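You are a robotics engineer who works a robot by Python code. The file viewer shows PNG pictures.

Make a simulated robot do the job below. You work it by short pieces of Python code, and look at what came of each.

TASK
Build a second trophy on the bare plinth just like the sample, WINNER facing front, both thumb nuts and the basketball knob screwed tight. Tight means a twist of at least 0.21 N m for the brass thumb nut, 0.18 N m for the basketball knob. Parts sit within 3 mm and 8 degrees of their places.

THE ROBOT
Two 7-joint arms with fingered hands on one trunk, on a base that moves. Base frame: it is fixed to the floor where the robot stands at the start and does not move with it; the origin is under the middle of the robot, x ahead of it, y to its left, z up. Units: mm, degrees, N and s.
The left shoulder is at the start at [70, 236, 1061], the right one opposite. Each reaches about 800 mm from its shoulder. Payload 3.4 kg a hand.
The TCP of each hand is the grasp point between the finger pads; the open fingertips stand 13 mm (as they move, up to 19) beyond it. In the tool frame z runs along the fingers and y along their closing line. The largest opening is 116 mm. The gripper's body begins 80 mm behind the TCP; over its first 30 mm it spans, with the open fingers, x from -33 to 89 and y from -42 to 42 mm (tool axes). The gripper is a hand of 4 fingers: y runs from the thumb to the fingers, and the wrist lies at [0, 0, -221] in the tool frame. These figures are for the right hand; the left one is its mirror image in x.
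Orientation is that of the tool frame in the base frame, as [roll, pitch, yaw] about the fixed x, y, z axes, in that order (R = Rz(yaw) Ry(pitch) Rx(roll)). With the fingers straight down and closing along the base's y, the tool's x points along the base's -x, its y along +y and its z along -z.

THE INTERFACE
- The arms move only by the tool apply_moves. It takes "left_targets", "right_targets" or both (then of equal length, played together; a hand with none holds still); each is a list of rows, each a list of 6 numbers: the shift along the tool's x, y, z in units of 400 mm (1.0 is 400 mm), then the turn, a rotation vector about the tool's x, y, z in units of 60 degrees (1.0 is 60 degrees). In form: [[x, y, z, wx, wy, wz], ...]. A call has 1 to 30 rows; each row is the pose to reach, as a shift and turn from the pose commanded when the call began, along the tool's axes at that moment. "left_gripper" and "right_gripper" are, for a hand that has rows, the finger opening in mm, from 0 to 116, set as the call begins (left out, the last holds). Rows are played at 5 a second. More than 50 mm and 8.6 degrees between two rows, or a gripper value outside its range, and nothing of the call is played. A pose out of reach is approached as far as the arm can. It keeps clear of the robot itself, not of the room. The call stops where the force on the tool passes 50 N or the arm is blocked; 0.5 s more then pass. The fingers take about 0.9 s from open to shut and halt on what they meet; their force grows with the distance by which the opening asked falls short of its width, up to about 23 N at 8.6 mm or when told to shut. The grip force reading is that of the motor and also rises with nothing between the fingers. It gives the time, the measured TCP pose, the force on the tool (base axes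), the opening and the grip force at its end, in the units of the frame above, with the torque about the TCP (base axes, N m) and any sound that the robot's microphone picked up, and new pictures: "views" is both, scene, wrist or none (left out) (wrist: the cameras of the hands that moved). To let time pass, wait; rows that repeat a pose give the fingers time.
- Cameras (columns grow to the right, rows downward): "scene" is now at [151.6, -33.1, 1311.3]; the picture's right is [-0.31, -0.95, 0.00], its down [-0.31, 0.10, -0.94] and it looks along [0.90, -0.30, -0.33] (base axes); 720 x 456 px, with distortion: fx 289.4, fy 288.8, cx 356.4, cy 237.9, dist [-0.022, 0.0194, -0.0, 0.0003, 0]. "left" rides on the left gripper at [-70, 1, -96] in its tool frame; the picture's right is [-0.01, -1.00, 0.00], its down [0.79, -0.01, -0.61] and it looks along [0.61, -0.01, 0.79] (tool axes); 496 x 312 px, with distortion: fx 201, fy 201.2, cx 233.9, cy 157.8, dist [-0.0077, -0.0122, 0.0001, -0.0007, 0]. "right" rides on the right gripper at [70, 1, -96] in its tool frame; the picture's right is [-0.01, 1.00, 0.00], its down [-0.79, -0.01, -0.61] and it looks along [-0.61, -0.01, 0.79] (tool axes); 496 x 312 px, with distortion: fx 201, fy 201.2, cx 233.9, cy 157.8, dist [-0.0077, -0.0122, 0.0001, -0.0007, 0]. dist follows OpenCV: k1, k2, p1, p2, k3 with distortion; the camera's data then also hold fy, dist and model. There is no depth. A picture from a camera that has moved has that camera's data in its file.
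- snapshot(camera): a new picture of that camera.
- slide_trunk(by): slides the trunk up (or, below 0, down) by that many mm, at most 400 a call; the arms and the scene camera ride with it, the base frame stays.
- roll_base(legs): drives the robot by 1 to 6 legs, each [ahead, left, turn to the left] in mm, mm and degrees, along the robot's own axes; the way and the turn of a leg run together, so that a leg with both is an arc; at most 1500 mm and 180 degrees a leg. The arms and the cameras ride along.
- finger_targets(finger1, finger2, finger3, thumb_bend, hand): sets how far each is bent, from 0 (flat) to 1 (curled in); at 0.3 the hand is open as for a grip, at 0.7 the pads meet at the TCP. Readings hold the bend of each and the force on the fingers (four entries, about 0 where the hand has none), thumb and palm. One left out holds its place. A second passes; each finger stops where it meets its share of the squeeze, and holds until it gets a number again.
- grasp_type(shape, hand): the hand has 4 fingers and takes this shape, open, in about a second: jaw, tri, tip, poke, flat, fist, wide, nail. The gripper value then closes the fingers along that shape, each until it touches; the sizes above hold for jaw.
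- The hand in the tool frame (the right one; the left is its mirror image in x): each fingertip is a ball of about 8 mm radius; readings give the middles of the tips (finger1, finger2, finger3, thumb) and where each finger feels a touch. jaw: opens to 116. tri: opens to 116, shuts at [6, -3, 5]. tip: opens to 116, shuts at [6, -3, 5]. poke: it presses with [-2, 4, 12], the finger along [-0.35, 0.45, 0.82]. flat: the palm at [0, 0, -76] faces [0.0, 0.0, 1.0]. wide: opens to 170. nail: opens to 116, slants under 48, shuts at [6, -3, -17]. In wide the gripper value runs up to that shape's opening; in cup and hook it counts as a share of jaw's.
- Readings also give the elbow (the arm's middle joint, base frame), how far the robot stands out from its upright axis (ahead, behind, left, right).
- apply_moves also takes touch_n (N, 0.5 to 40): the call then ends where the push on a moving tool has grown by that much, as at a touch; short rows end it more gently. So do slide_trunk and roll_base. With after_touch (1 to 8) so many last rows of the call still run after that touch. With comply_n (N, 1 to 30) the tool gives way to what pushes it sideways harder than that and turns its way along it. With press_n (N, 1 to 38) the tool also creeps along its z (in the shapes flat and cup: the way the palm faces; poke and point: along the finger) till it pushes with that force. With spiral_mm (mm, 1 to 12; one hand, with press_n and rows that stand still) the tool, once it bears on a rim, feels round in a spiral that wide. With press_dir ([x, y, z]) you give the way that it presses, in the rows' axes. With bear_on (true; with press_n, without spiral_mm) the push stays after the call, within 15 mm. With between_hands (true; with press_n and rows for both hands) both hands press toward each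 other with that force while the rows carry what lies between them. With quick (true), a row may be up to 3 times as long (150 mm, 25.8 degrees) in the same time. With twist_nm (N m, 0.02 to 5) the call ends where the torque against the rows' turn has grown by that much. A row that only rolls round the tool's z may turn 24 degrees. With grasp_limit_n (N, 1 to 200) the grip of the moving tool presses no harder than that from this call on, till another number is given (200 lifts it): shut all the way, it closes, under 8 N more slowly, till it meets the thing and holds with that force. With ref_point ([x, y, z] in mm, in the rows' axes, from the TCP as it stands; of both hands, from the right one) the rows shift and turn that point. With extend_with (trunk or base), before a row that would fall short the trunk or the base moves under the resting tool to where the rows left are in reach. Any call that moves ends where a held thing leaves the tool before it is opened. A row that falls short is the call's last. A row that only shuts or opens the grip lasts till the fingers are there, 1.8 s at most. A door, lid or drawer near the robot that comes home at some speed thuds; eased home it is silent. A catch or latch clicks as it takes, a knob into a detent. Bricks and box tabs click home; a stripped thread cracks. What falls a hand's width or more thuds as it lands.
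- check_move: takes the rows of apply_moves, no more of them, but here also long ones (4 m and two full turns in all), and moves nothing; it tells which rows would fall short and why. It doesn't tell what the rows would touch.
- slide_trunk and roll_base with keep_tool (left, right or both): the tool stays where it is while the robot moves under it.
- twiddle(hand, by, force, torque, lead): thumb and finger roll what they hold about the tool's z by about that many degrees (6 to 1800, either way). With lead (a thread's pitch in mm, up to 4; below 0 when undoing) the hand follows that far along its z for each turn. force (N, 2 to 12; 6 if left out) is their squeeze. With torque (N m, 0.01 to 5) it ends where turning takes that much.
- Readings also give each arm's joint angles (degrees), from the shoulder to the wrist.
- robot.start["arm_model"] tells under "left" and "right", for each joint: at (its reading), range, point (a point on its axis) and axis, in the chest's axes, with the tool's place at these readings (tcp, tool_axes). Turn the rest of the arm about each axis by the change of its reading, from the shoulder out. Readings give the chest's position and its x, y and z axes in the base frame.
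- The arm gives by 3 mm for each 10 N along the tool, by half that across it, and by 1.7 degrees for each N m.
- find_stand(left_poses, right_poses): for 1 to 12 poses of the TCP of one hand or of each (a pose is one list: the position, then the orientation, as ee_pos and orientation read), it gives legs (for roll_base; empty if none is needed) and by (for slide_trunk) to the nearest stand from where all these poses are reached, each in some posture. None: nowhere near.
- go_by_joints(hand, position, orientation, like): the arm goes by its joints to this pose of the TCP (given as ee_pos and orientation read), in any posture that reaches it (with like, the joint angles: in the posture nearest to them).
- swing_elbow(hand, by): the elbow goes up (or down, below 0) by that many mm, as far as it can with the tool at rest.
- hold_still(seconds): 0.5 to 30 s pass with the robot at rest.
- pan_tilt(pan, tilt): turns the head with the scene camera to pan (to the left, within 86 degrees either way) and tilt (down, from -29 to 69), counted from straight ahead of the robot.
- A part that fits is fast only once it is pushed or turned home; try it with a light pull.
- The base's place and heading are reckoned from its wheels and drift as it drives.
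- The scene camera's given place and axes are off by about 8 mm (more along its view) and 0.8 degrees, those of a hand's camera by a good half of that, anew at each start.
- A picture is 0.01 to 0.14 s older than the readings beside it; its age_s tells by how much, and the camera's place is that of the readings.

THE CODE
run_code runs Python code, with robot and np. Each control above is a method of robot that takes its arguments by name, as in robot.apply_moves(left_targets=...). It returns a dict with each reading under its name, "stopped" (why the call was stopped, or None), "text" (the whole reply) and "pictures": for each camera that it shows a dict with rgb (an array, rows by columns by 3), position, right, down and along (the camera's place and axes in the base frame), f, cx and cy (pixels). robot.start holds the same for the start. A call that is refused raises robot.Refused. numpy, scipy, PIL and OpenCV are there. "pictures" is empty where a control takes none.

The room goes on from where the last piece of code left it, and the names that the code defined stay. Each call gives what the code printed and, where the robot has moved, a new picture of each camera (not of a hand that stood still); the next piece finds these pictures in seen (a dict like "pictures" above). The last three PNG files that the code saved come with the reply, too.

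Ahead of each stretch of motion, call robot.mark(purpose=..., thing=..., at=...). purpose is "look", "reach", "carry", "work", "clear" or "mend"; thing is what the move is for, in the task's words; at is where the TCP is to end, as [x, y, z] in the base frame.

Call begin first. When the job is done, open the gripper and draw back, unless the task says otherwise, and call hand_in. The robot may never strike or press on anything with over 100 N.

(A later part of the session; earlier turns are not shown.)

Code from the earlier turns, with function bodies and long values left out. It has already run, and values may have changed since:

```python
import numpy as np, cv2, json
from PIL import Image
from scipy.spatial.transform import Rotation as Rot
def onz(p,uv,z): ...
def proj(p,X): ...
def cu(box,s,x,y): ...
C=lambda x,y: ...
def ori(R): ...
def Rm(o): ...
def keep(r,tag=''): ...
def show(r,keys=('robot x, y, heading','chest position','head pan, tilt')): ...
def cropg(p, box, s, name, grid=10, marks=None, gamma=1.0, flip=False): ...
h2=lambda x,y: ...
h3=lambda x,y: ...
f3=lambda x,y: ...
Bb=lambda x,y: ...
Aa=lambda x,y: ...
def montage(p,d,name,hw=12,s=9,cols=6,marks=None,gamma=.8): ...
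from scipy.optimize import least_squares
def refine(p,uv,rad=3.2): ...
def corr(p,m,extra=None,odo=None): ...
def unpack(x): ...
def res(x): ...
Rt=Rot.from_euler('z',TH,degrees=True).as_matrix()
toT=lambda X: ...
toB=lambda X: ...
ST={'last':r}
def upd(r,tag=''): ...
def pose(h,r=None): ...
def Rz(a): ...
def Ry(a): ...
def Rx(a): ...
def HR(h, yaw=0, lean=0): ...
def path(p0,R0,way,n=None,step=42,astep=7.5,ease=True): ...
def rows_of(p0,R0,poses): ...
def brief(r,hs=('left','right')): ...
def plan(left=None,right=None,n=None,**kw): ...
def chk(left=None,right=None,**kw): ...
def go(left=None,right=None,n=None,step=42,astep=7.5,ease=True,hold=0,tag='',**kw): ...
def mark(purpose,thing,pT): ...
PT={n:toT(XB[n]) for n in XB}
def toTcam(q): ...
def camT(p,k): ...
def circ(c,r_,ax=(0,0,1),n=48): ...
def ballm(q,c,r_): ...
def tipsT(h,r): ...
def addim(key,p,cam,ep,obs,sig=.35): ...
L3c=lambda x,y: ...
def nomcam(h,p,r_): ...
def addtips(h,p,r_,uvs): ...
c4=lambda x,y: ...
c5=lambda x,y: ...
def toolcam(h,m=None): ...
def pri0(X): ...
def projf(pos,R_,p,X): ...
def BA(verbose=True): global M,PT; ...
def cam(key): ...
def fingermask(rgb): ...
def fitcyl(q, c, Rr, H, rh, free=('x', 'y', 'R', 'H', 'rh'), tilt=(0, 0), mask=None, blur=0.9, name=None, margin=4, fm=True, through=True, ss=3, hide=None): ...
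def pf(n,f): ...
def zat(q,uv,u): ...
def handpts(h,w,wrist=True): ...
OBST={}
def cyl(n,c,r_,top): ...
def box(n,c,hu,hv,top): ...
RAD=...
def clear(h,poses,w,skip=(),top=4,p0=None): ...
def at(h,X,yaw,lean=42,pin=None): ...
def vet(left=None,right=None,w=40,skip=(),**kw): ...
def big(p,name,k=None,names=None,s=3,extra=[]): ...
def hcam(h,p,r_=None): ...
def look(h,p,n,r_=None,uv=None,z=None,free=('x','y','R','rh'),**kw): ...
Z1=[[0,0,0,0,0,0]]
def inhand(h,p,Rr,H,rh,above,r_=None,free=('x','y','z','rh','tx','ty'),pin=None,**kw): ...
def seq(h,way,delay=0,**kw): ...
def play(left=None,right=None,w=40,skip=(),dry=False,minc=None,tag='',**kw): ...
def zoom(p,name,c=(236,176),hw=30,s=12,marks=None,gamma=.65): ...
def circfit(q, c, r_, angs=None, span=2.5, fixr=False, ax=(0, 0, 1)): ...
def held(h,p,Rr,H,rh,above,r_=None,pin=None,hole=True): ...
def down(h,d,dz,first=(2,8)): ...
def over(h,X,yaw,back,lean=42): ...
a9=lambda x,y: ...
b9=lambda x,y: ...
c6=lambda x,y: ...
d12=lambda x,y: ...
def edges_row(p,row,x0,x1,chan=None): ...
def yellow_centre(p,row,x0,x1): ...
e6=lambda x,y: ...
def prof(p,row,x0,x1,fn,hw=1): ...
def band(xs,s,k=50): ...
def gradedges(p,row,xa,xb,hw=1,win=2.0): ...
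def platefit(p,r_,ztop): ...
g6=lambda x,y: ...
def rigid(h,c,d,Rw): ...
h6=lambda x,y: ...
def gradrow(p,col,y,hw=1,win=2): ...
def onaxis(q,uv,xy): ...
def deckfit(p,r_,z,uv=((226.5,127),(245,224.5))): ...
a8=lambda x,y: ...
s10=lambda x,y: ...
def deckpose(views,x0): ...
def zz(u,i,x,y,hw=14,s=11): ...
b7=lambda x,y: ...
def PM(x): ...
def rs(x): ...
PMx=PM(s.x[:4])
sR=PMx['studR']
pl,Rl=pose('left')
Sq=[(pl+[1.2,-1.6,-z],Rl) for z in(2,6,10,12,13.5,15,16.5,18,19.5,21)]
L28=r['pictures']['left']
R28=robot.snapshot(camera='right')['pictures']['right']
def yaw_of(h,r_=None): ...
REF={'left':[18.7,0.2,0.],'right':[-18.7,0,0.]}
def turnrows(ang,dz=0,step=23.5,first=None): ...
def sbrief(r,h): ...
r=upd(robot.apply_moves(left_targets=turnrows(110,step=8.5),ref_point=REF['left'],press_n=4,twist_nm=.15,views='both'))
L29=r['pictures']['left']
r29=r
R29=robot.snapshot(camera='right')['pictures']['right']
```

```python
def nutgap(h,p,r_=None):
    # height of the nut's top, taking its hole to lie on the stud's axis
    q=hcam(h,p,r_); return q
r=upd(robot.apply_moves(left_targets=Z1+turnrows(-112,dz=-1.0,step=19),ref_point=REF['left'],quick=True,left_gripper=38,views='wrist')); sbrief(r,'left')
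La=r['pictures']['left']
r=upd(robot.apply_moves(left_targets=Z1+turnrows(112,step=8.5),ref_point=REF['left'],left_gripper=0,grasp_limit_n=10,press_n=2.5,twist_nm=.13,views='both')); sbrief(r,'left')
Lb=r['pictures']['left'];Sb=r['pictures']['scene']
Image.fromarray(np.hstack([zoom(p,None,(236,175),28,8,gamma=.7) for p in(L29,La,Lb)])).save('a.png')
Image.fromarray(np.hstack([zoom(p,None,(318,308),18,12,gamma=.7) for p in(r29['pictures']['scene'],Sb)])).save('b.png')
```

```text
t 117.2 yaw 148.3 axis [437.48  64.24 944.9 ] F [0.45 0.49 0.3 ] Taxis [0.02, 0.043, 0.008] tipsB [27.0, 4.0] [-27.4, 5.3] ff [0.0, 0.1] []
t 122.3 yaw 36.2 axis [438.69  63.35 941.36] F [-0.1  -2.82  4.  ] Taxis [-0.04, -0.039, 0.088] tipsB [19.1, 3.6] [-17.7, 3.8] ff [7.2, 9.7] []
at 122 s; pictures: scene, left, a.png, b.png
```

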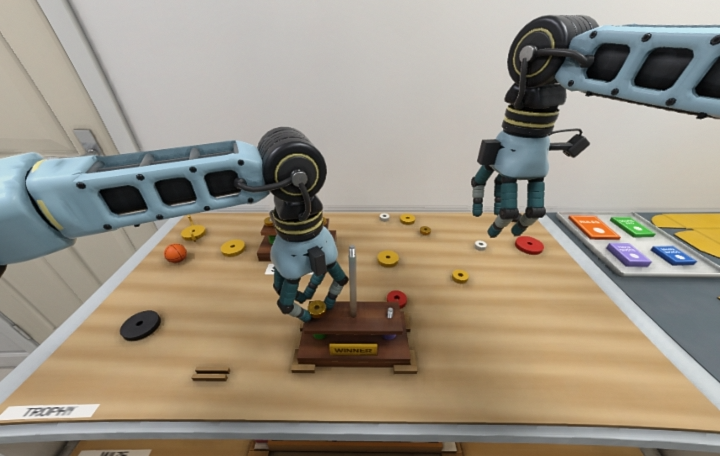

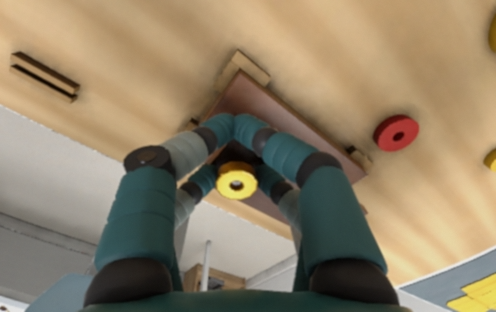

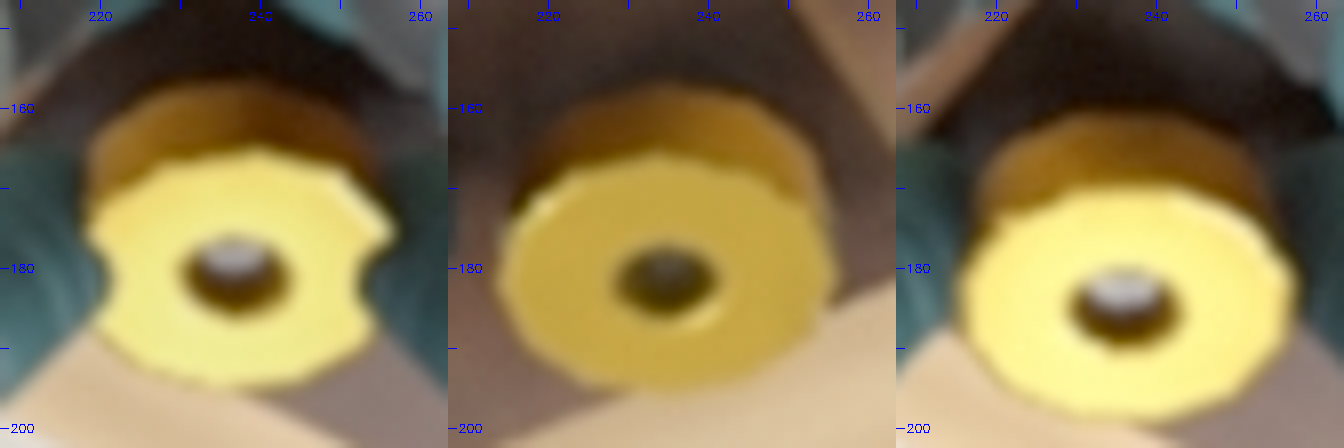

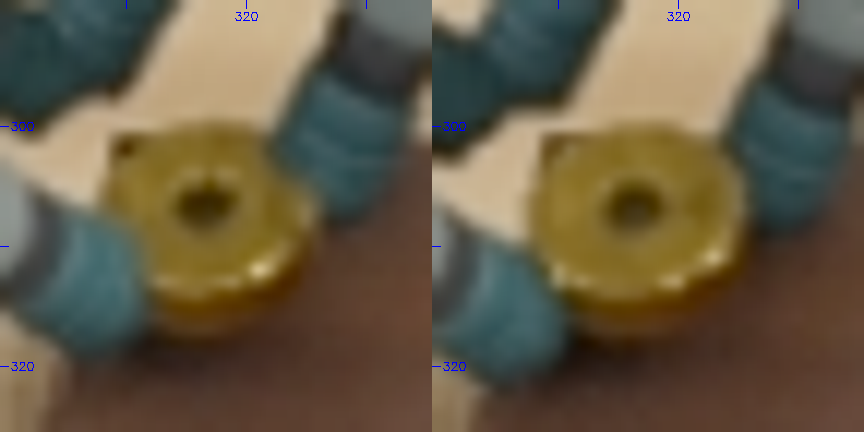

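```python
def cycle(h,amp=112,back=None,dzb=-.5,dz=.5,twist=.12,step=19,lim=10,opn=38,shift=None,views='wrist'):
    rows=turnrows(-(back or amp),dz=dzb,step=19)
    if shift is not None:
        s=pose(h)[1].T@np.r_[shift,0]/400
        for i,rw in enumerate(rows): rw[0]+=float(s[0]*(i+1)/len(rows)); rw[1]+=float(s[1]*(i+1)/len(rows))
    r=upd(robot.apply_moves(**{h+'_targets':Z1+rows,h+'_gripper':opn},ref_point=REF[h],quick=True)); sbrief(r,h)
    if r['stopped']: return r
    kw=dict(quick=True) if step>8.6 else {}
    r=upd(robot.apply_moves(**{h+'_targets':Z1+turnrows(amp,dz=dz,step=step),h+'_gripper':0},ref_point=REF[h],grasp_limit_n=lim,twist_nm=twist,views=views,**kw)); sbrief(r,h)
    return r
pics=[Lb]
for i in range(3):
    r=cycle('left',dzb=-1.0 if i==0 else -.5,shift=[-.3,-.5] if i==0 else None)
    if 'left' in r['pictures']: pics.append(r['pictures']['left'])
    if r['stopped']: break
Image.fromarray(np.hstack([zoom(p,None,(236,177),26,7,gamma=.7) for p in pics])).save('a.png')
```

```text
t 125.4 yaw 147.2 axis [432.25  64.8  945.07] F [-15.3    4.77  11.1 ] Taxis [-0.255, 0.385, -0.547] tipsB [30.2, 4.4] [-26.0, 4.0] ff [18.9, 0.0] []
t 131.5 yaw 129.6 axis [433.74  69.02 944.2 ] F [-6.92  9.46  2.  ] Taxis [0.064, 0.016, -0.16] tipsB [24.0, 3.0] [-11.2, 2.6] ff [10.3, 8.1] ['stopped in row 4 (left hand): the torque grew by the amount asked; the commanded pose is now the measured one']
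at 132 s; pictures: scene, left, a.png
```

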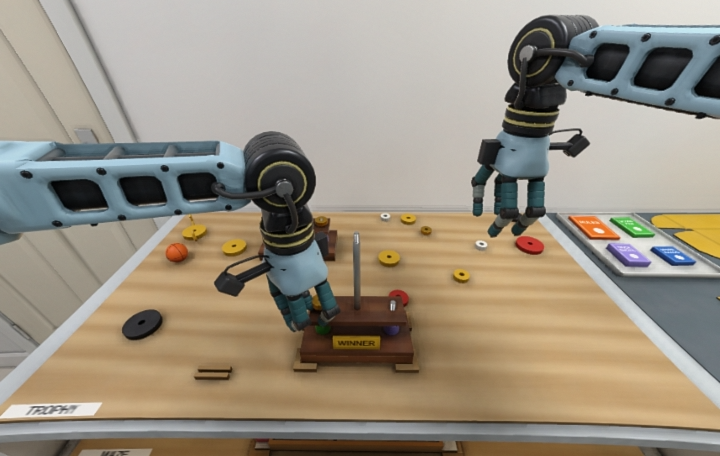

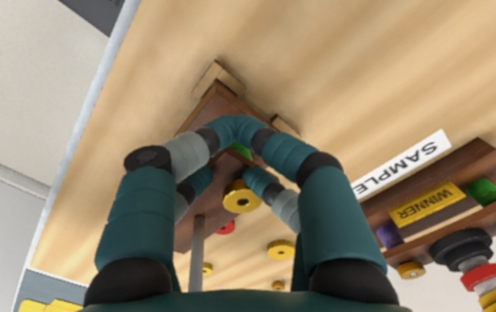

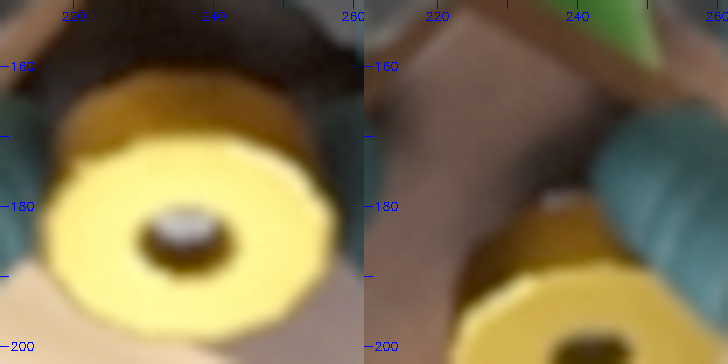

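```python
print(r['text'])
Sx=robot.snapshot(camera='scene')['pictures']['scene']; Lx=robot.snapshot(camera='left')['pictures']['left']; Rx_=robot.snapshot(camera='right')['pictures']['right']
Image.fromarray(np.hstack([cropg(p,(260,220,430,385),5,None,gamma=.7) for p in(Sb,Sx)])).save('a.png')
cropg(Lx,(140,50,330,300),4,'b.png',gamma=.7)
Image.fromarray(np.hstack([cropg(p['rgb'][::-1,::-1],(150,0,270,170),6,None,gamma=.7) for p in(R28,Rx_)])).save('c.png')
```

```text
time_s: 131.5
left_ee_pos: [722.4, -32.2, 944.2]
left_orientation: [179.7, 0.0, -71.3]
left_wrist_force: [-3.1, 11.3, 2.0]
left_ft_torque: [0.03, -0.02, -0.15]
left_width: 5.0
left_grasp_force: 9.7
left_shape: jaw
left_bend: [0.71, 0.59, 0.68, 0.7]
left_finger forces: [0.0, 10.3, 8.1, 0.1, 0.0, 0.0]
left_fingertips: [[-18.5, 5.4, 3.5], [18.8, 24.0, 3.0], [18.4, -11.2, 2.6], [-18.1, -1.8, 4.1]]
left_touch: [-, [22.3, 24.9, 10.5], [21.1, -11.4, 6.0], -]
left_joint angles: [121.0, 31.7, -105.8, 105.2, -64.2, 84.8, 108.2]
left_elbow: [696.8, 270.2, 1181.5]
right_ee_pos: [725.8, -353.1, 1039.3]
right_orientation: [179.8, -0.1, -106.0]
right_wrist_force: [-0.3, -1.0, -0.1]
right_ft_torque: [0.02, -0.01, -0.01]
right_width: 42.0
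right_grasp_force: 0.1
right_shape: jaw
right_bend: [0.56, 0.56, 0.56, 0.55]
right_finger forces: [0.0, 0.1, 0.1, 0.1, 0.1, 0.0]
right_fingertips: [[19.4, 28.6, 3.5], [-19.0, 28.7, 4.6], [-19.1, -28.7, 6.0], [18.9, -28.7, 4.8]]
right_joint angles: [133.4, 28.8, -125.5, 69.1, -51.8, 94.3, 24.8]
right_elbow: [421.6, -380.0, 1218.5]
left joints allow a turn about the tool's z of: [290.0, -90.0]
trunk travel left (down, up): [-567.0, 373.0]
robot x, y, heading: [298.4, 39.9, -21.1]
stands out: [603.0, 263.0, 423.0, 423.0]
chest position: [300.5, 40.7, 1059.5]
chest axes: [[0.9344, -0.3562, -0.0012], [0.3562, 0.9344, -0.0013], [0.0016, 0.0008, 1.0]]
head pan, tilt: [0.0, 36.1]
stopped in row 4 (left hand): the torque grew by the amount asked; the commanded pose is now the measured one
at 132 s; pictures: a.png, b.png, c.png
```

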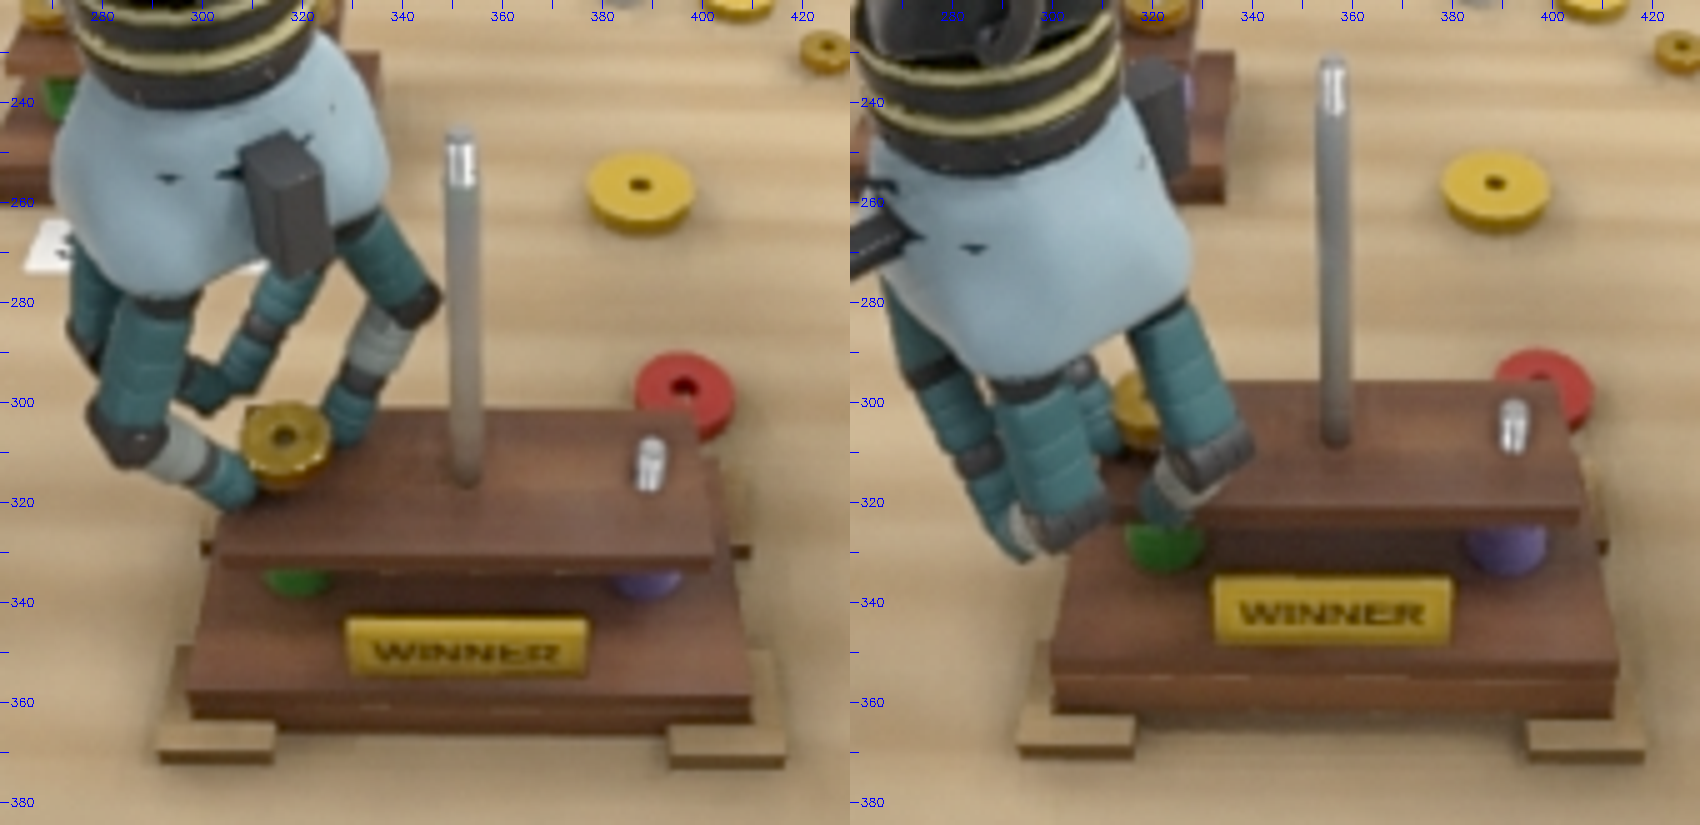

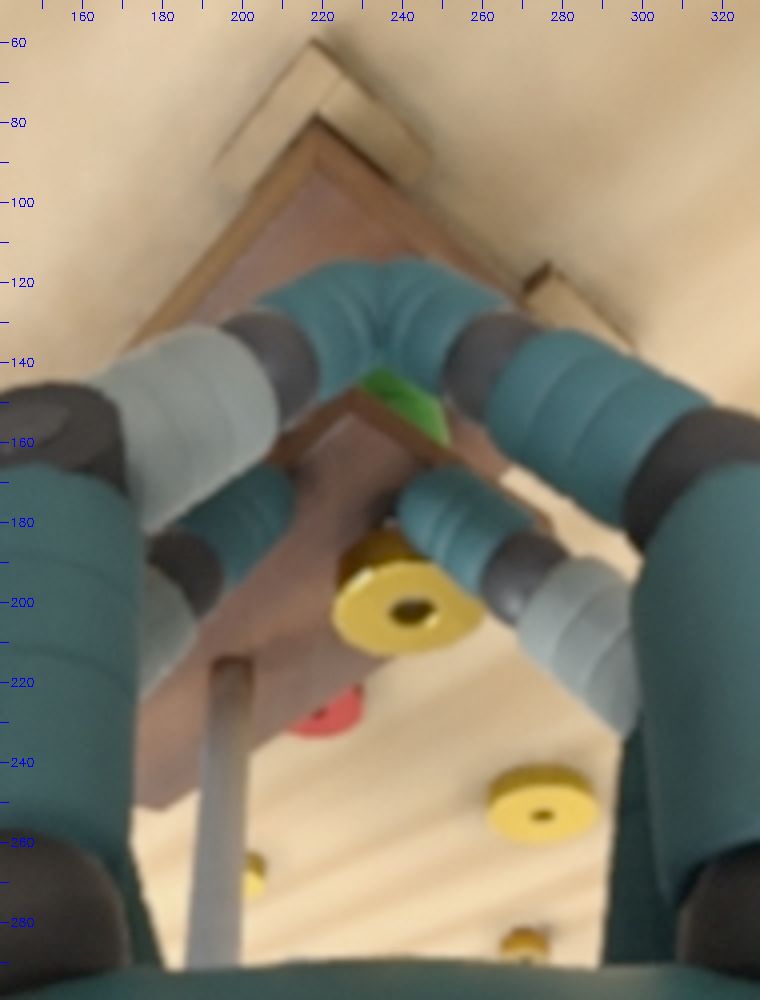

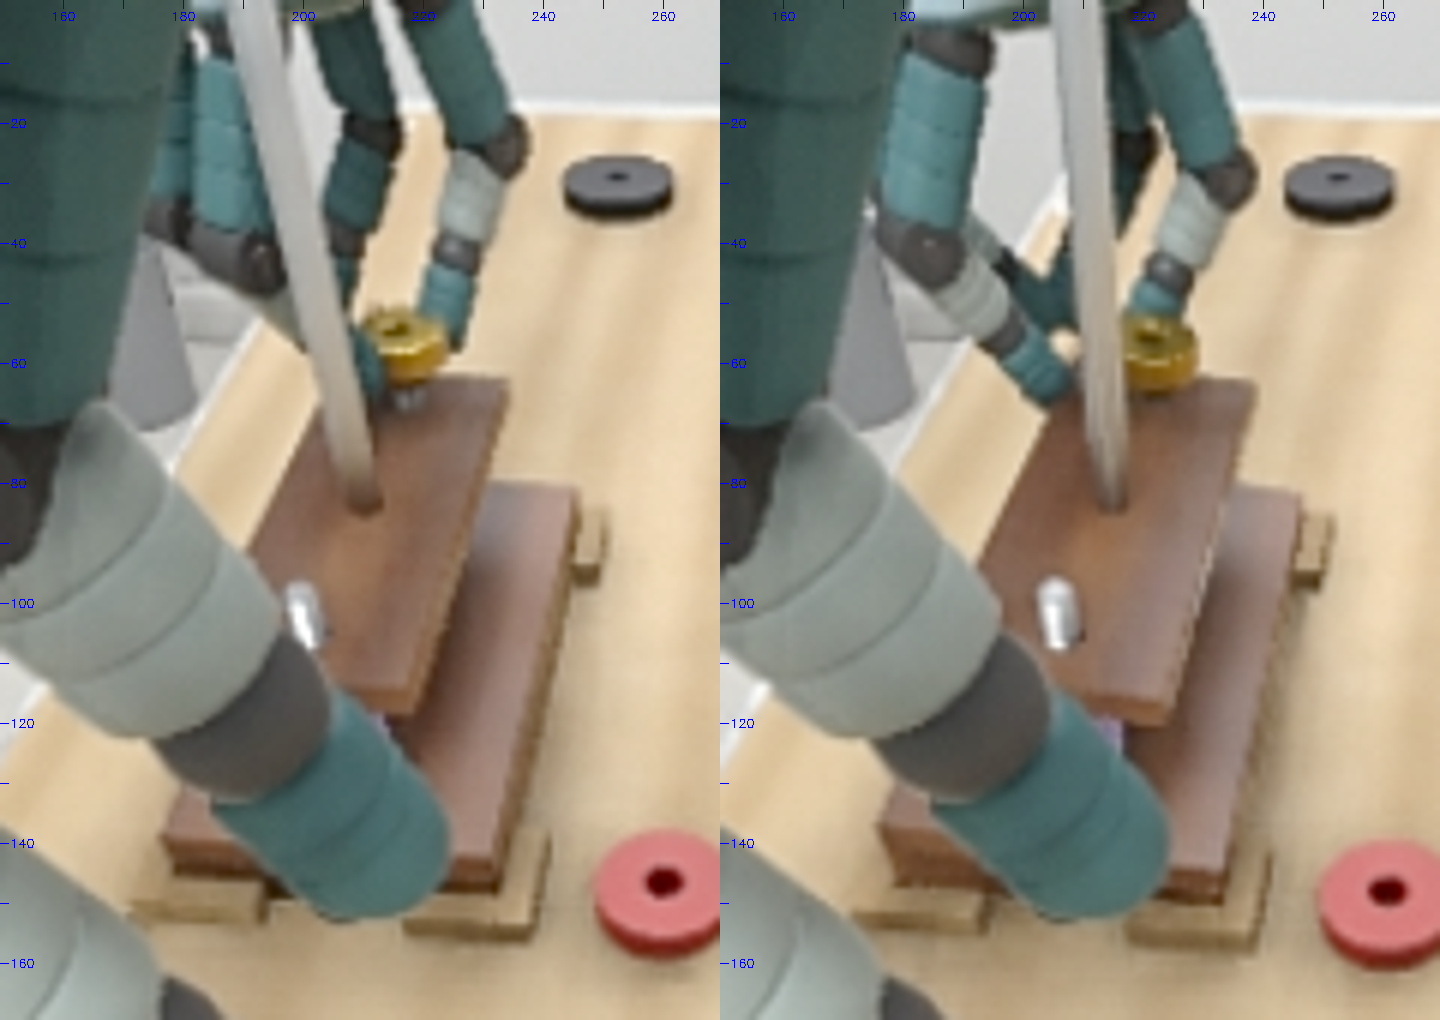

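```python
def scenecam(p,feats=('yel','yelsm','yelL','blackbig','white2','whiteF','yelF','redlid','blk','nutR')):
    # refine the scene camera on parts that have not moved
    q=camT(p,'S'); O_=[]
    for n in feats:
        if n not in OBST: continue
        f=fitcyl(q,PT[n],RAD[n],10.3,5.2,free=('x','y'),through=False)
        if np.linalg.norm(f['c']-PT[n])<7 and f['rms']<12: O_.append((n,f['uv']))
    s=least_squares(lambda e:np.r_[np.concatenate([(proj(corr(q,np.zeros(6),e),PT[n])[0]-u)/.25 for n,u in O_]),e/[1.2,1.2,1.2,.2,.2,.2]],np.zeros(6),loss='soft_l1')
    print('scene fix',s.x,len(O_),np.sqrt(np.mean(s.fun**2))); return corr(q,np.zeros(6),s.x)
qb=scenecam(Sb); qx=scenecam(Sx)
k5=lambda x,y:cu((260,220),5,x,y)
MP=dict(rod=[436.8,7.8,1058.5],studR=sR,plFL=PMx['plFL'],plFR=PMx['plFR'],dFR=[408.8,-63.7,925.3],dBR=[464.8,-63.7,925.3],pL=[399.5,42.8,903],pR=[399.5,-27.2,903])
OBb=dict(rod=k5(460,137),studR=k5(651,446),plFL=k5(186,689),plFR=k5(752,695),dFR=k5(714,554),dBR=k5(692,411),pL=k5(346,624),pR=k5(589,626))
OBx=dict(rod=k5(483,66),studR=k5(666,408),plFL=k5(200,655),plFR=k5(768,661),dFR=k5(731,507),dBR=k5(707,382),pL=k5(362,582),pR=k5(604,584))
PV=np.array([481.8,7.8,858.])
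for q,o in((qb,OBb),(qx,OBx)):
    def rs(x):
        Rw=Rot.from_rotvec(np.radians(x[3:])).as_matrix()
        return np.r_[np.concatenate([(proj(q,PV+x[:3]+Rw@(np.array(MP[n])-PV))[0]-u)/.35 for n,u in o.items()]),x[:3]/[2,2,1.5]]
    s=least_squares(rs,np.zeros(6),loss='soft_l1'); print(s.x,np.sqrt(np.mean(s.fun**2)))
pl,Rl=pose('left'); print(tipsT('left',ST['last']),[pl+Rl@t for t in r['left_touch'] if t is not None])
```

```text
scene fix [ 0.    0.07 -0.24  0.02 -0.03  0.01] 9 0.21701603947331494
scene fix [-0.41  0.84 -0.14  0.04 -0.01  0.01] 9 0.3817685327338083
[ 2.01  0.39  0.22 -0.17 -0.22 -0.18] 0.9140360779649153
[ 1.81 -1.76  0.74 -0.05  6.41 -0.18] 0.9989357569180024
[[406.03  94.38 940.73]
 [415.44  53.78 941.33]
 [442.33  76.5  941.54]
 [411.84  98.66 940.09]] [array([416.95,  50.48, 933.83]), array([444.19,  74.54, 938.14])]
at 132 s; pictures: none, as the robot has not moved
```

```python
PV2=np.array([483.6,7.8,858.3]); N_=9
Sq=[rigid('left',PV2,[0,1.6*min(1,i/3),0],Ry(-6.4*i/N_)) for i in range(1,N_+1)]
mark('mend','plinth',Sq[-1][0])
r=upd(robot.apply_moves(left_targets=rows_of(*pose('left'),Sq),views='both')); brief(r,['left']); print(r.get('left_touch'))
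Sy=r['pictures']['scene'];Ly=r['pictures']['left']; Ry_=robot.snapshot(camera='right')['pictures']['right']
cropg(Sy,(260,220,430,385),5,'a.png',gamma=.7); cropg(Ly,(140,50,330,300),4,'b.png',gamma=.7)
Image.fromarray(np.hstack([cropg(p['rgb'][::-1,::-1],(150,0,270,170),6,None,gamma=.7) for p in(R28,Ry_)])).save('c.png')
```

```text
t 134.1 stopped: None
  left T [413.2   83.32 937.2 ] z [0.096, -0.005, -0.995] w 4.2 gf 10.2 F [-4.69  2.49  1.7 ] Tq [-0.04  0.02 -0.07] ff [0.0, 6.4, 6.6, 0.1, 0.0, 0.0]
   tips [[-18.9, 5.9, 4.4], [18.8, 24.0, 3.0], [18.6, -7.2, 0.7], [-19.2, -1.8, 4.2]] q [124.2, 33.8, -107.8, 113.4, -68.7, 80.0, 116.4]
   ["left joints allow a turn about the tool's z of: [290.0, -80.0]"]
[None, [21.4, 24.6, 10.9], [19.9, -6.6, 4.3], None]
at 134 s; pictures: scene, left, a.png, b.png, c.png
```

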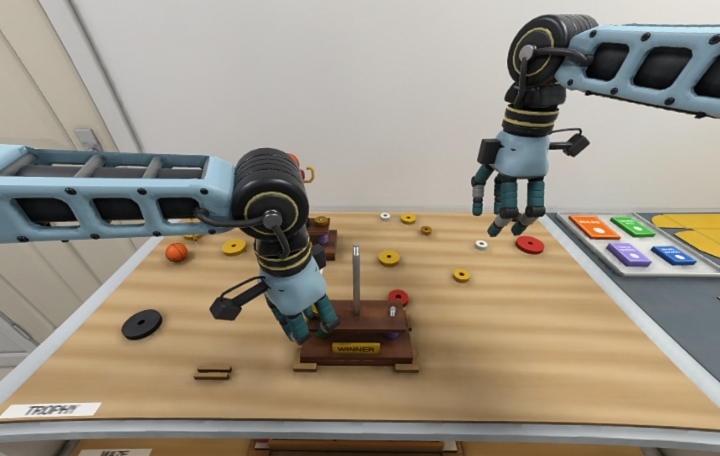

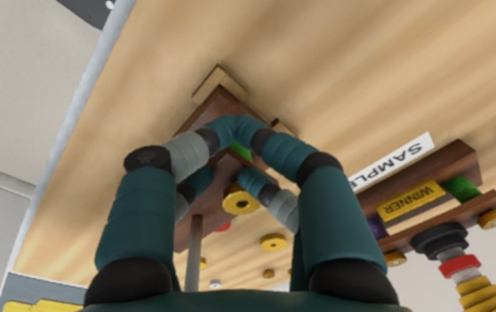

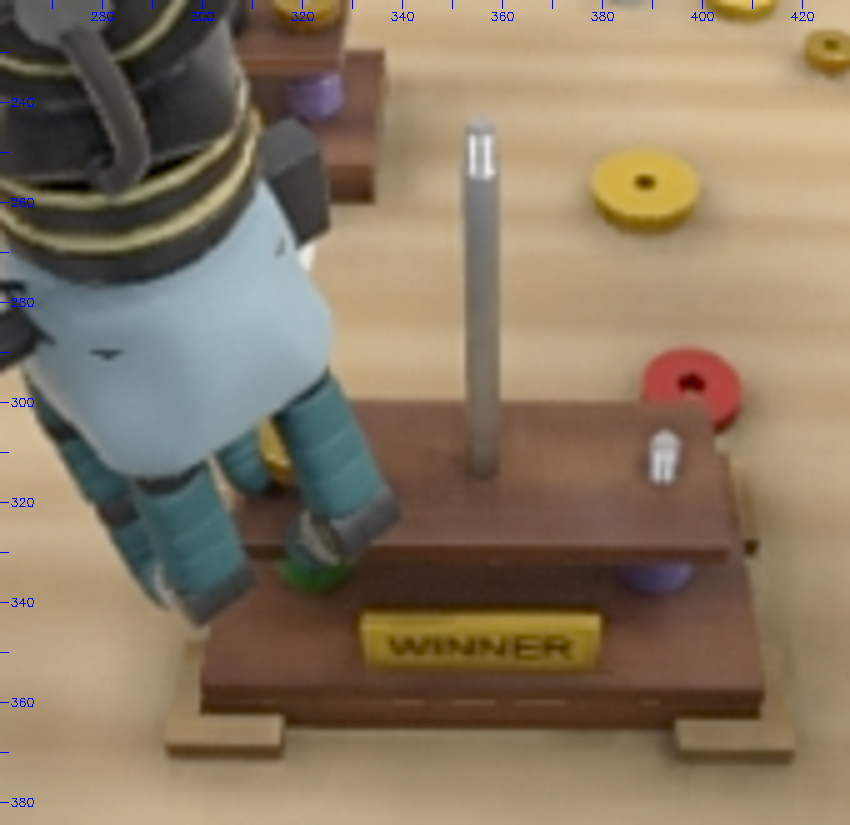

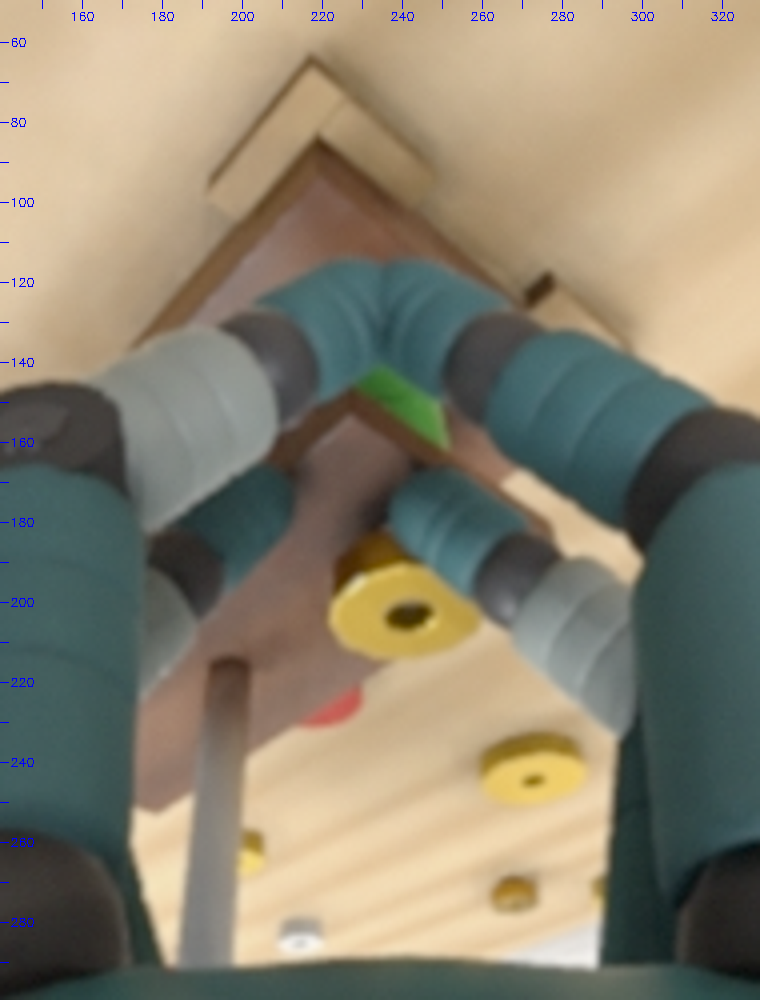

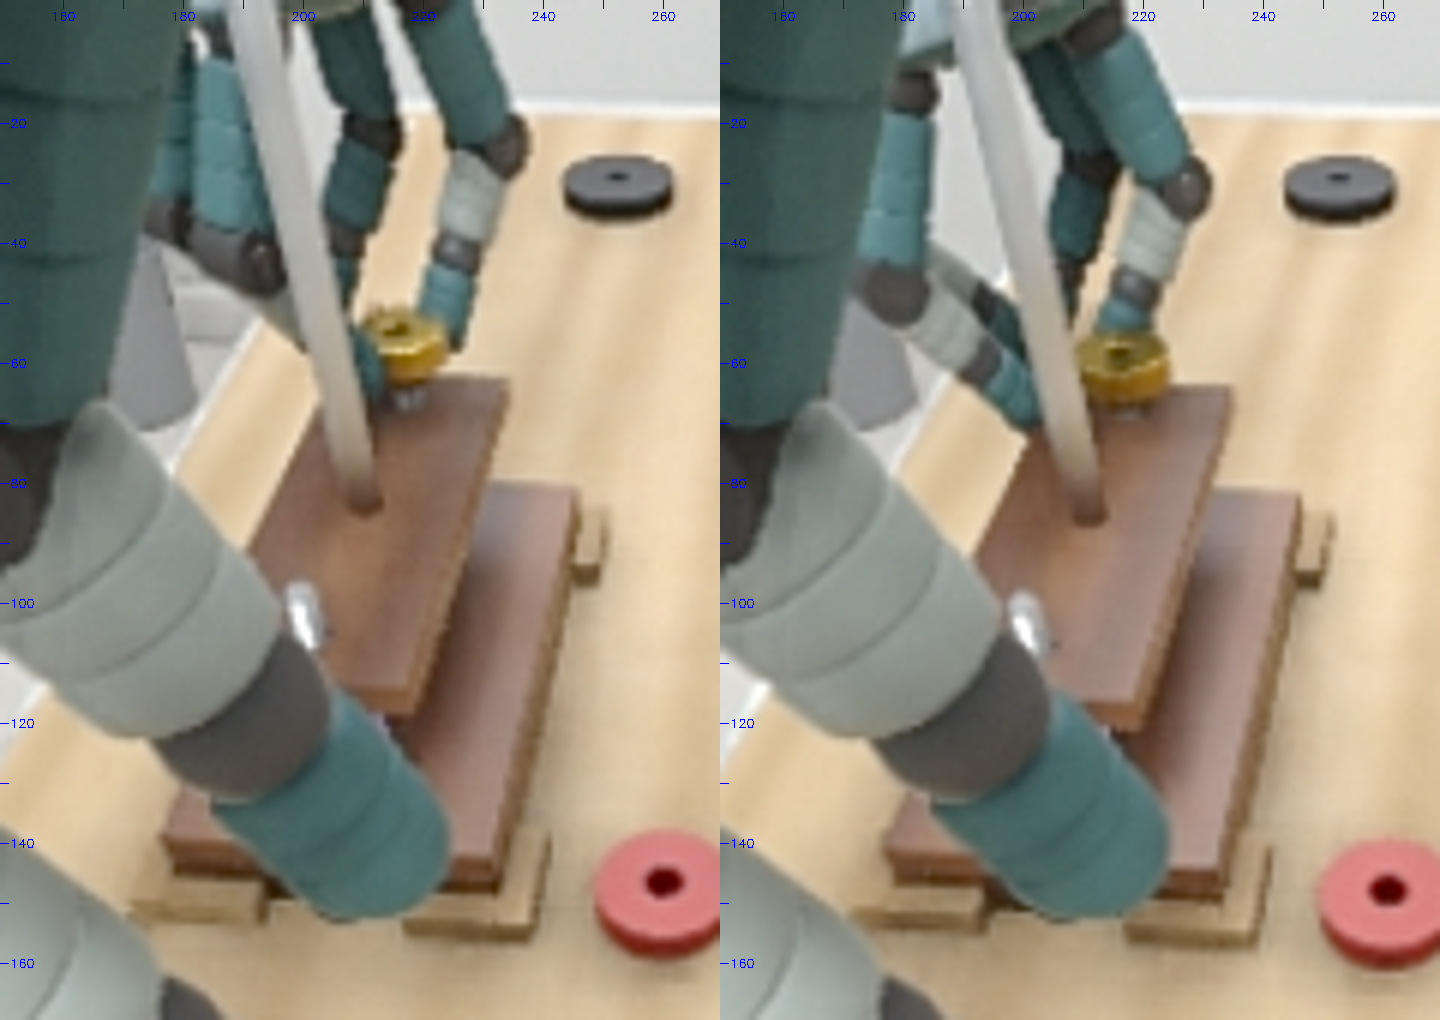

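```python
pl,Rl=pose('left')
tg=at('left',[438.5,61.2,958],140,0,pin=np.array(REF['left']))
Sq=[(pl+[-1,.3,.4],Rl),(pl+[-1.8,.6,2],Rl),(pl+[-2,.6,7],Rl),(pl+[-1,0,16],Rl)]
Sq+=path(*Sq[-1],[tg],n=3)
mark('mend','brass thumb nut',tg[0])
r=play(Sq,w={'left':42},skip=('deck',),left_gripper=42,views='both')
Sy=r['pictures']['scene'];Ly=r['pictures']['left']; Ry_=robot.snapshot(camera='right')['pictures']['right']; ry=r
cropg(Sy,(260,220,430,385),5,'a.png',gamma=.7); cropg(Ly,(140,40,330,240),5,'b.png',gamma=.7)
Image.fromarray(np.hstack([cropg(p['rgb'][::-1,::-1],(150,0,270,170),6,None,gamma=.7) for p in(R28,Ry_)])).save('c.png')
```

```text
left clear [('rod', (13.7, 6, [19.0, 44.0, -56.0])), ('studL', (15.9, 2, [19.0, -29.0, 5.0])), ('stackL', (16.7, 0, [19.0, -29.0, 5.0]))]
7 rows; hands apart 205 ['every row is in reach']
t 136.0 stopped: None
  left T [426.59  72.05 956.3 ] z [0.008, 0.012, -1.0] w 41.7 gf 0.0 F [-0.03  0.63  0.3 ] Tq [ 0.01 -0.01  0.01] ff [0.0, 0.0, 0.1, 0.0, 0.1, 0.1]
   tips [[-18.8, 29.6, 4.2], [19.3, 28.9, 5.3], [19.0, -29.4, 4.9], [-19.4, -28.7, 4.3]] q [123.6, 28.6, -106.4, 102.9, -62.1, 85.2, 118.8]
   ["left joints allow a turn about the tool's z of: [290.0, -80.0]"]
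at 136 s; pictures: scene, left, a.png, b.png, c.png
```

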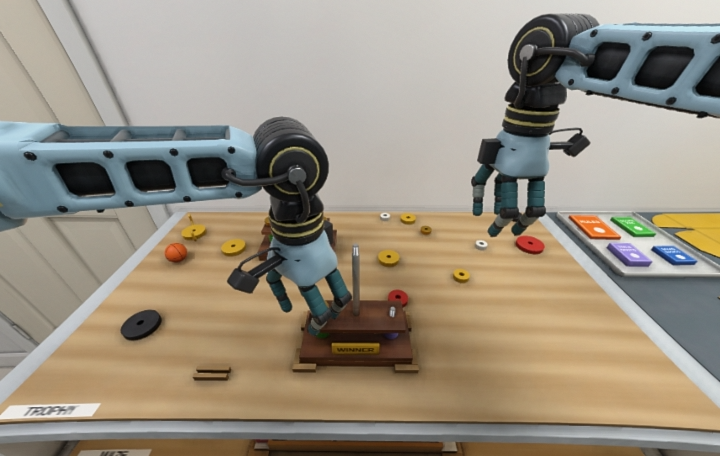

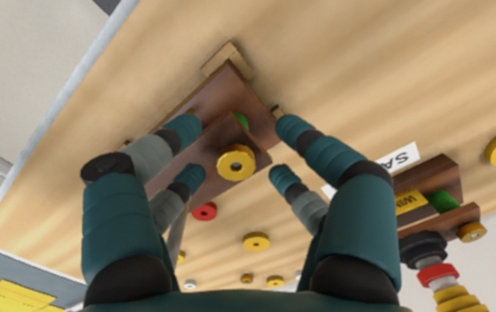

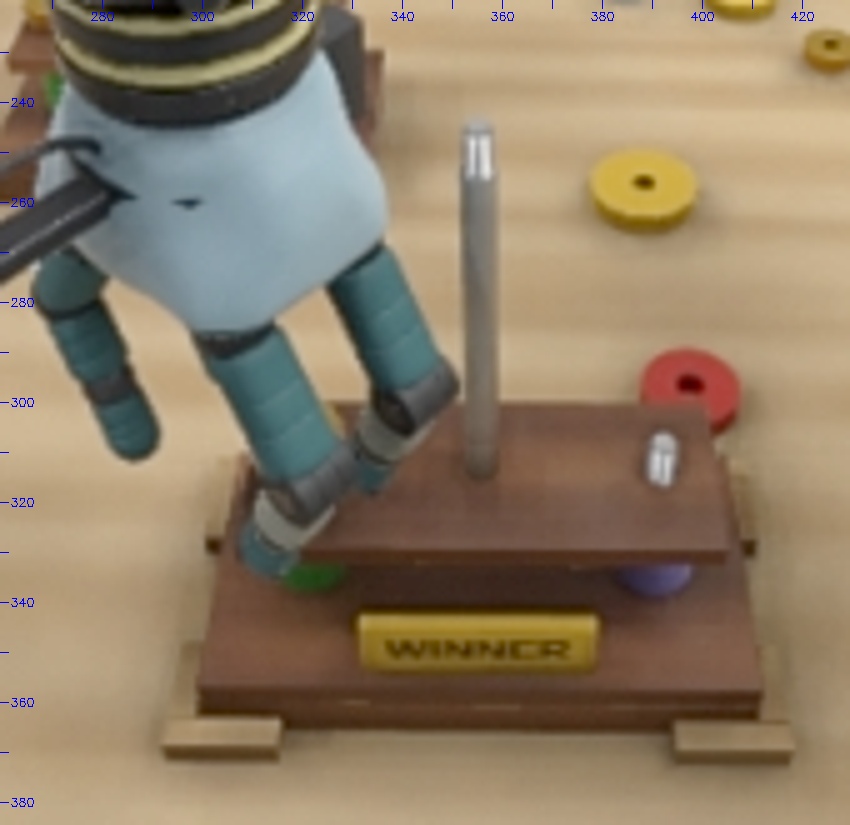

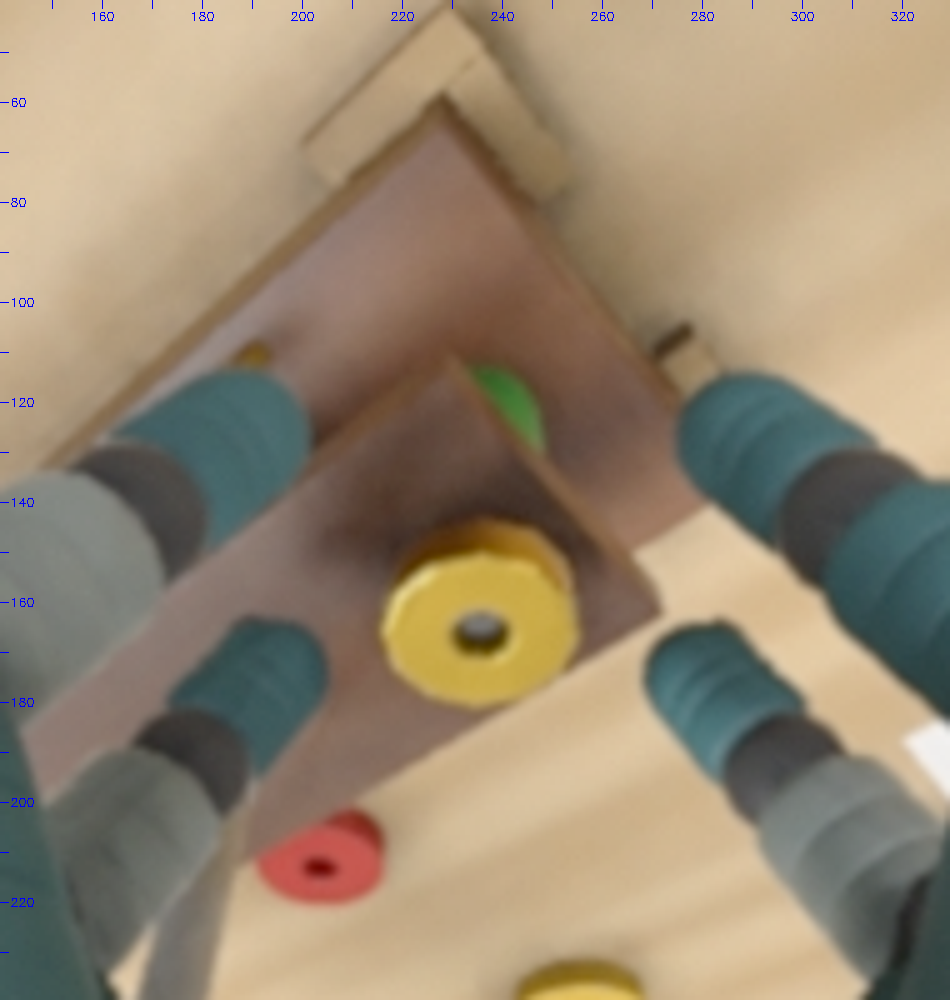

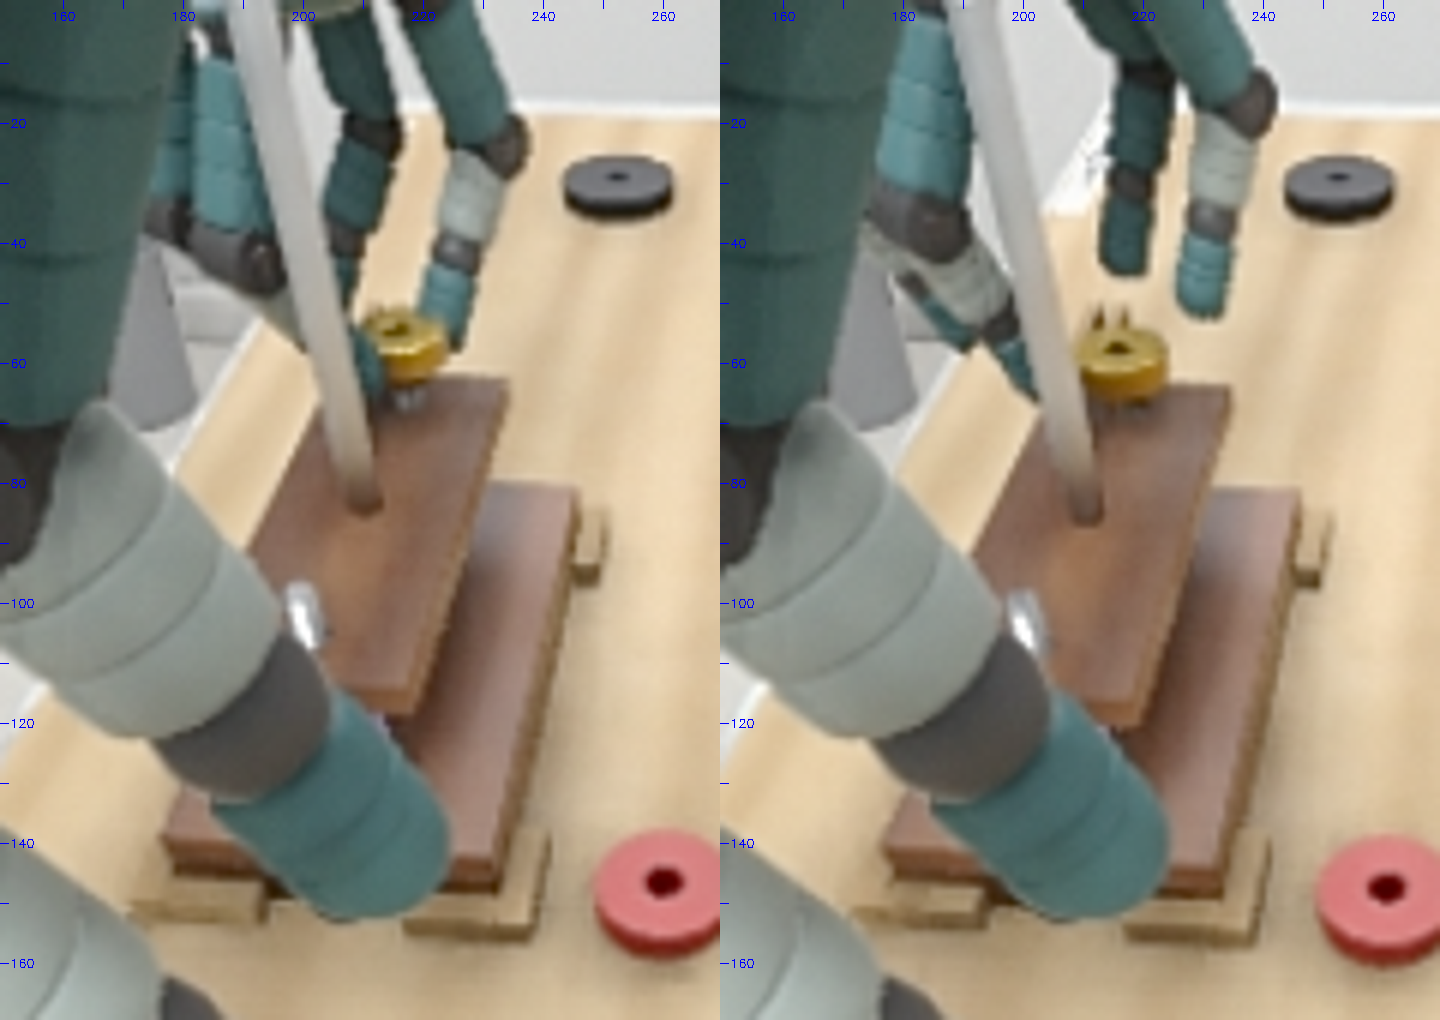

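```python
y5=lambda x,y:cu((140,40),5,x,y)
Image.fromarray(np.hstack([zoom(Ly,None,u,14,11,gamma=.6) for u in((230,113),(272,162),(227,65),(282,141))])).save('a.png')
ql=hcam('left',Ly); pl,Rl=pose('left')
print('deck FL',onz(ql,y5(452,369),925.3),'BL',onz(ql,y5(663,612),925.3),'plinth FL',onz(ql,y5(438,128),880.7),'BL',onz(ql,y5(712,506),880.7))
for z in(942,943,944):
    f=fitcyl(ql,onz(ql,y5(481,633),z),13.7,8.5,4.2,free=('x','y','R'),through=False); pf('nut',f)
print('axis',pl+Rl@REF['left'],ql['position'])
qs=scenecam(Sy); print([onz(qs,k5(*u),z) for u,z in(((197,690),880.7),((764,693),880.7),((662,442),939.6),((478,130),1058.5))])
```

```text
deck FL [412.01  77.84 925.3 ] BL [466.42  76.7  925.3 ] plinth FL [394.34  89.38 880.7 ] BL [484.02  85.43 880.7 ]
nut c [439.96  59.43 942.  ] R 14.00 H 8.50 rh 4.20 tx 0.00 ty 0.00 b 0.94 rms 7.74
nut c [439.3   59.96 943.  ] R 13.88 H 8.50 rh 4.20 tx 0.00 ty 0.00 b 0.95 rms 7.92
nut c [438.65  60.48 944.  ] R 13.74 H 8.50 rh 4.20 tx 0.00 ty 0.00 b 0.93 rms 7.88
axis [440.8   59.89 956.26] [ 367.82  117.   1053.39]
scene fix [-0.4   0.92 -0.15  0.04 -0.01  0.01] 9 0.3913632019743201
[array([392.5 ,  91.47, 880.7 ]), array([392.92, -78.61, 880.7 ]), array([438.98, -48.19, 939.6 ]), array([ 438.44,    6.01, 1058.5 ])]
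at 136 s; pictures: a.png
```

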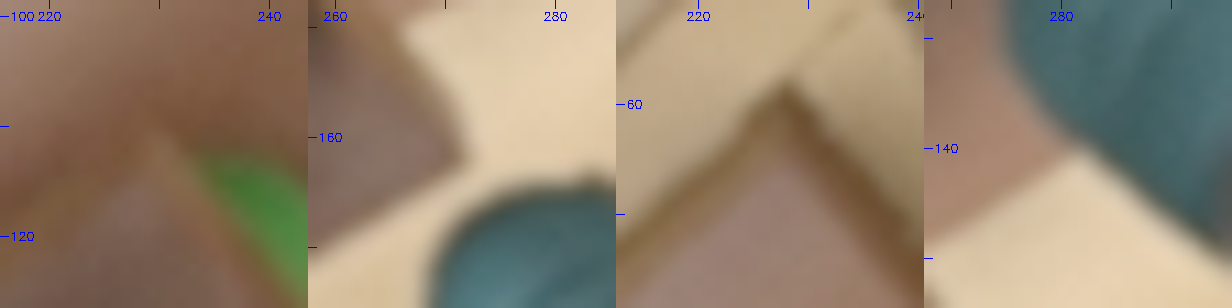

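```python
tg=at('left',[439.3,60.0,942.6],146,0,pin=np.array(REF['left']))
mark('mend','brass thumb nut',tg[0])
r=upd(robot.apply_moves(left_targets=rows_of(*pose('left'),path(*pose('left'),[tg],n=4)),left_gripper=38,touch_n=2.5,views='wrist')); sbrief(r,'left')
def fmag(r,h): return float(np.linalg.norm(r[h+'_wrist_force']))
def stroke(h,amp=110,twist=.12,step=19,lim=10,views='both',first=True):
    kw=dict(quick=True) if step>8.6 else {}
    if first: kw[h+'_gripper']=0
    r=upd(robot.apply_moves(**{h+'_targets':(Z1 if first else [])+turnrows(amp,step=step)},ref_point=REF[h],grasp_limit_n=lim,twist_nm=twist,views=views,**kw)); sbrief(r,h); return r
def swingback(h,amp=110,opn=38,lift=4,dz=0,shift=(0,0)):
    n=int(np.ceil(amp/19)); s=pose(h)[1].T@np.r_[shift,0]/400
    rows=Z1+[[0,0,-lift/400,0,0,-3/60]]+[[float(s[0]*i/n),float(s[1]*i/n),-lift/400,0,0,-amp*i/n/60] for i in range(1,n+1)]+[[float(s[0]),float(s[1]),dz/400,0,0,-amp/60]]
    r=upd(robot.apply_moves(**{h+'_targets':rows,h+'_gripper':opn},ref_point=REF[h],quick=True,views='wrist')); sbrief(r,h); return r
pics=[r['pictures']['left']]
if not r['stopped']:
    mark('work','brass thumb nut',tg[0])
    r=stroke('left'); pics.append(r['pictures']['left']); cropg(r['pictures']['scene'],(260,220,430,385),5,'b.png',gamma=.7)
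Image.fromarray(np.hstack([zoom(p,None,(236,177),30,7,gamma=.7) for p in pics])).save('a.png')
```

```text
t 137.5 yaw 145.8 axis [439.17  59.35 944.2 ] F [ 0.7  -0.16 -0.4 ] Taxis [-0.027, -0.004, -0.005] tipsB [27.2, 5.2] [-26.8, 5.7] ff [0.0, 0.1] []
t 144.6 yaw 35.7 axis [436.12  59.86 943.23] F [-1.98  1.82  1.  ] Taxis [0.032, 0.014, 0.019] tipsB [17.5, 4.3] [-18.8, 4.3] ff [10.5, 7.7] []
at 145 s; pictures: scene, left, b.png, a.png
```

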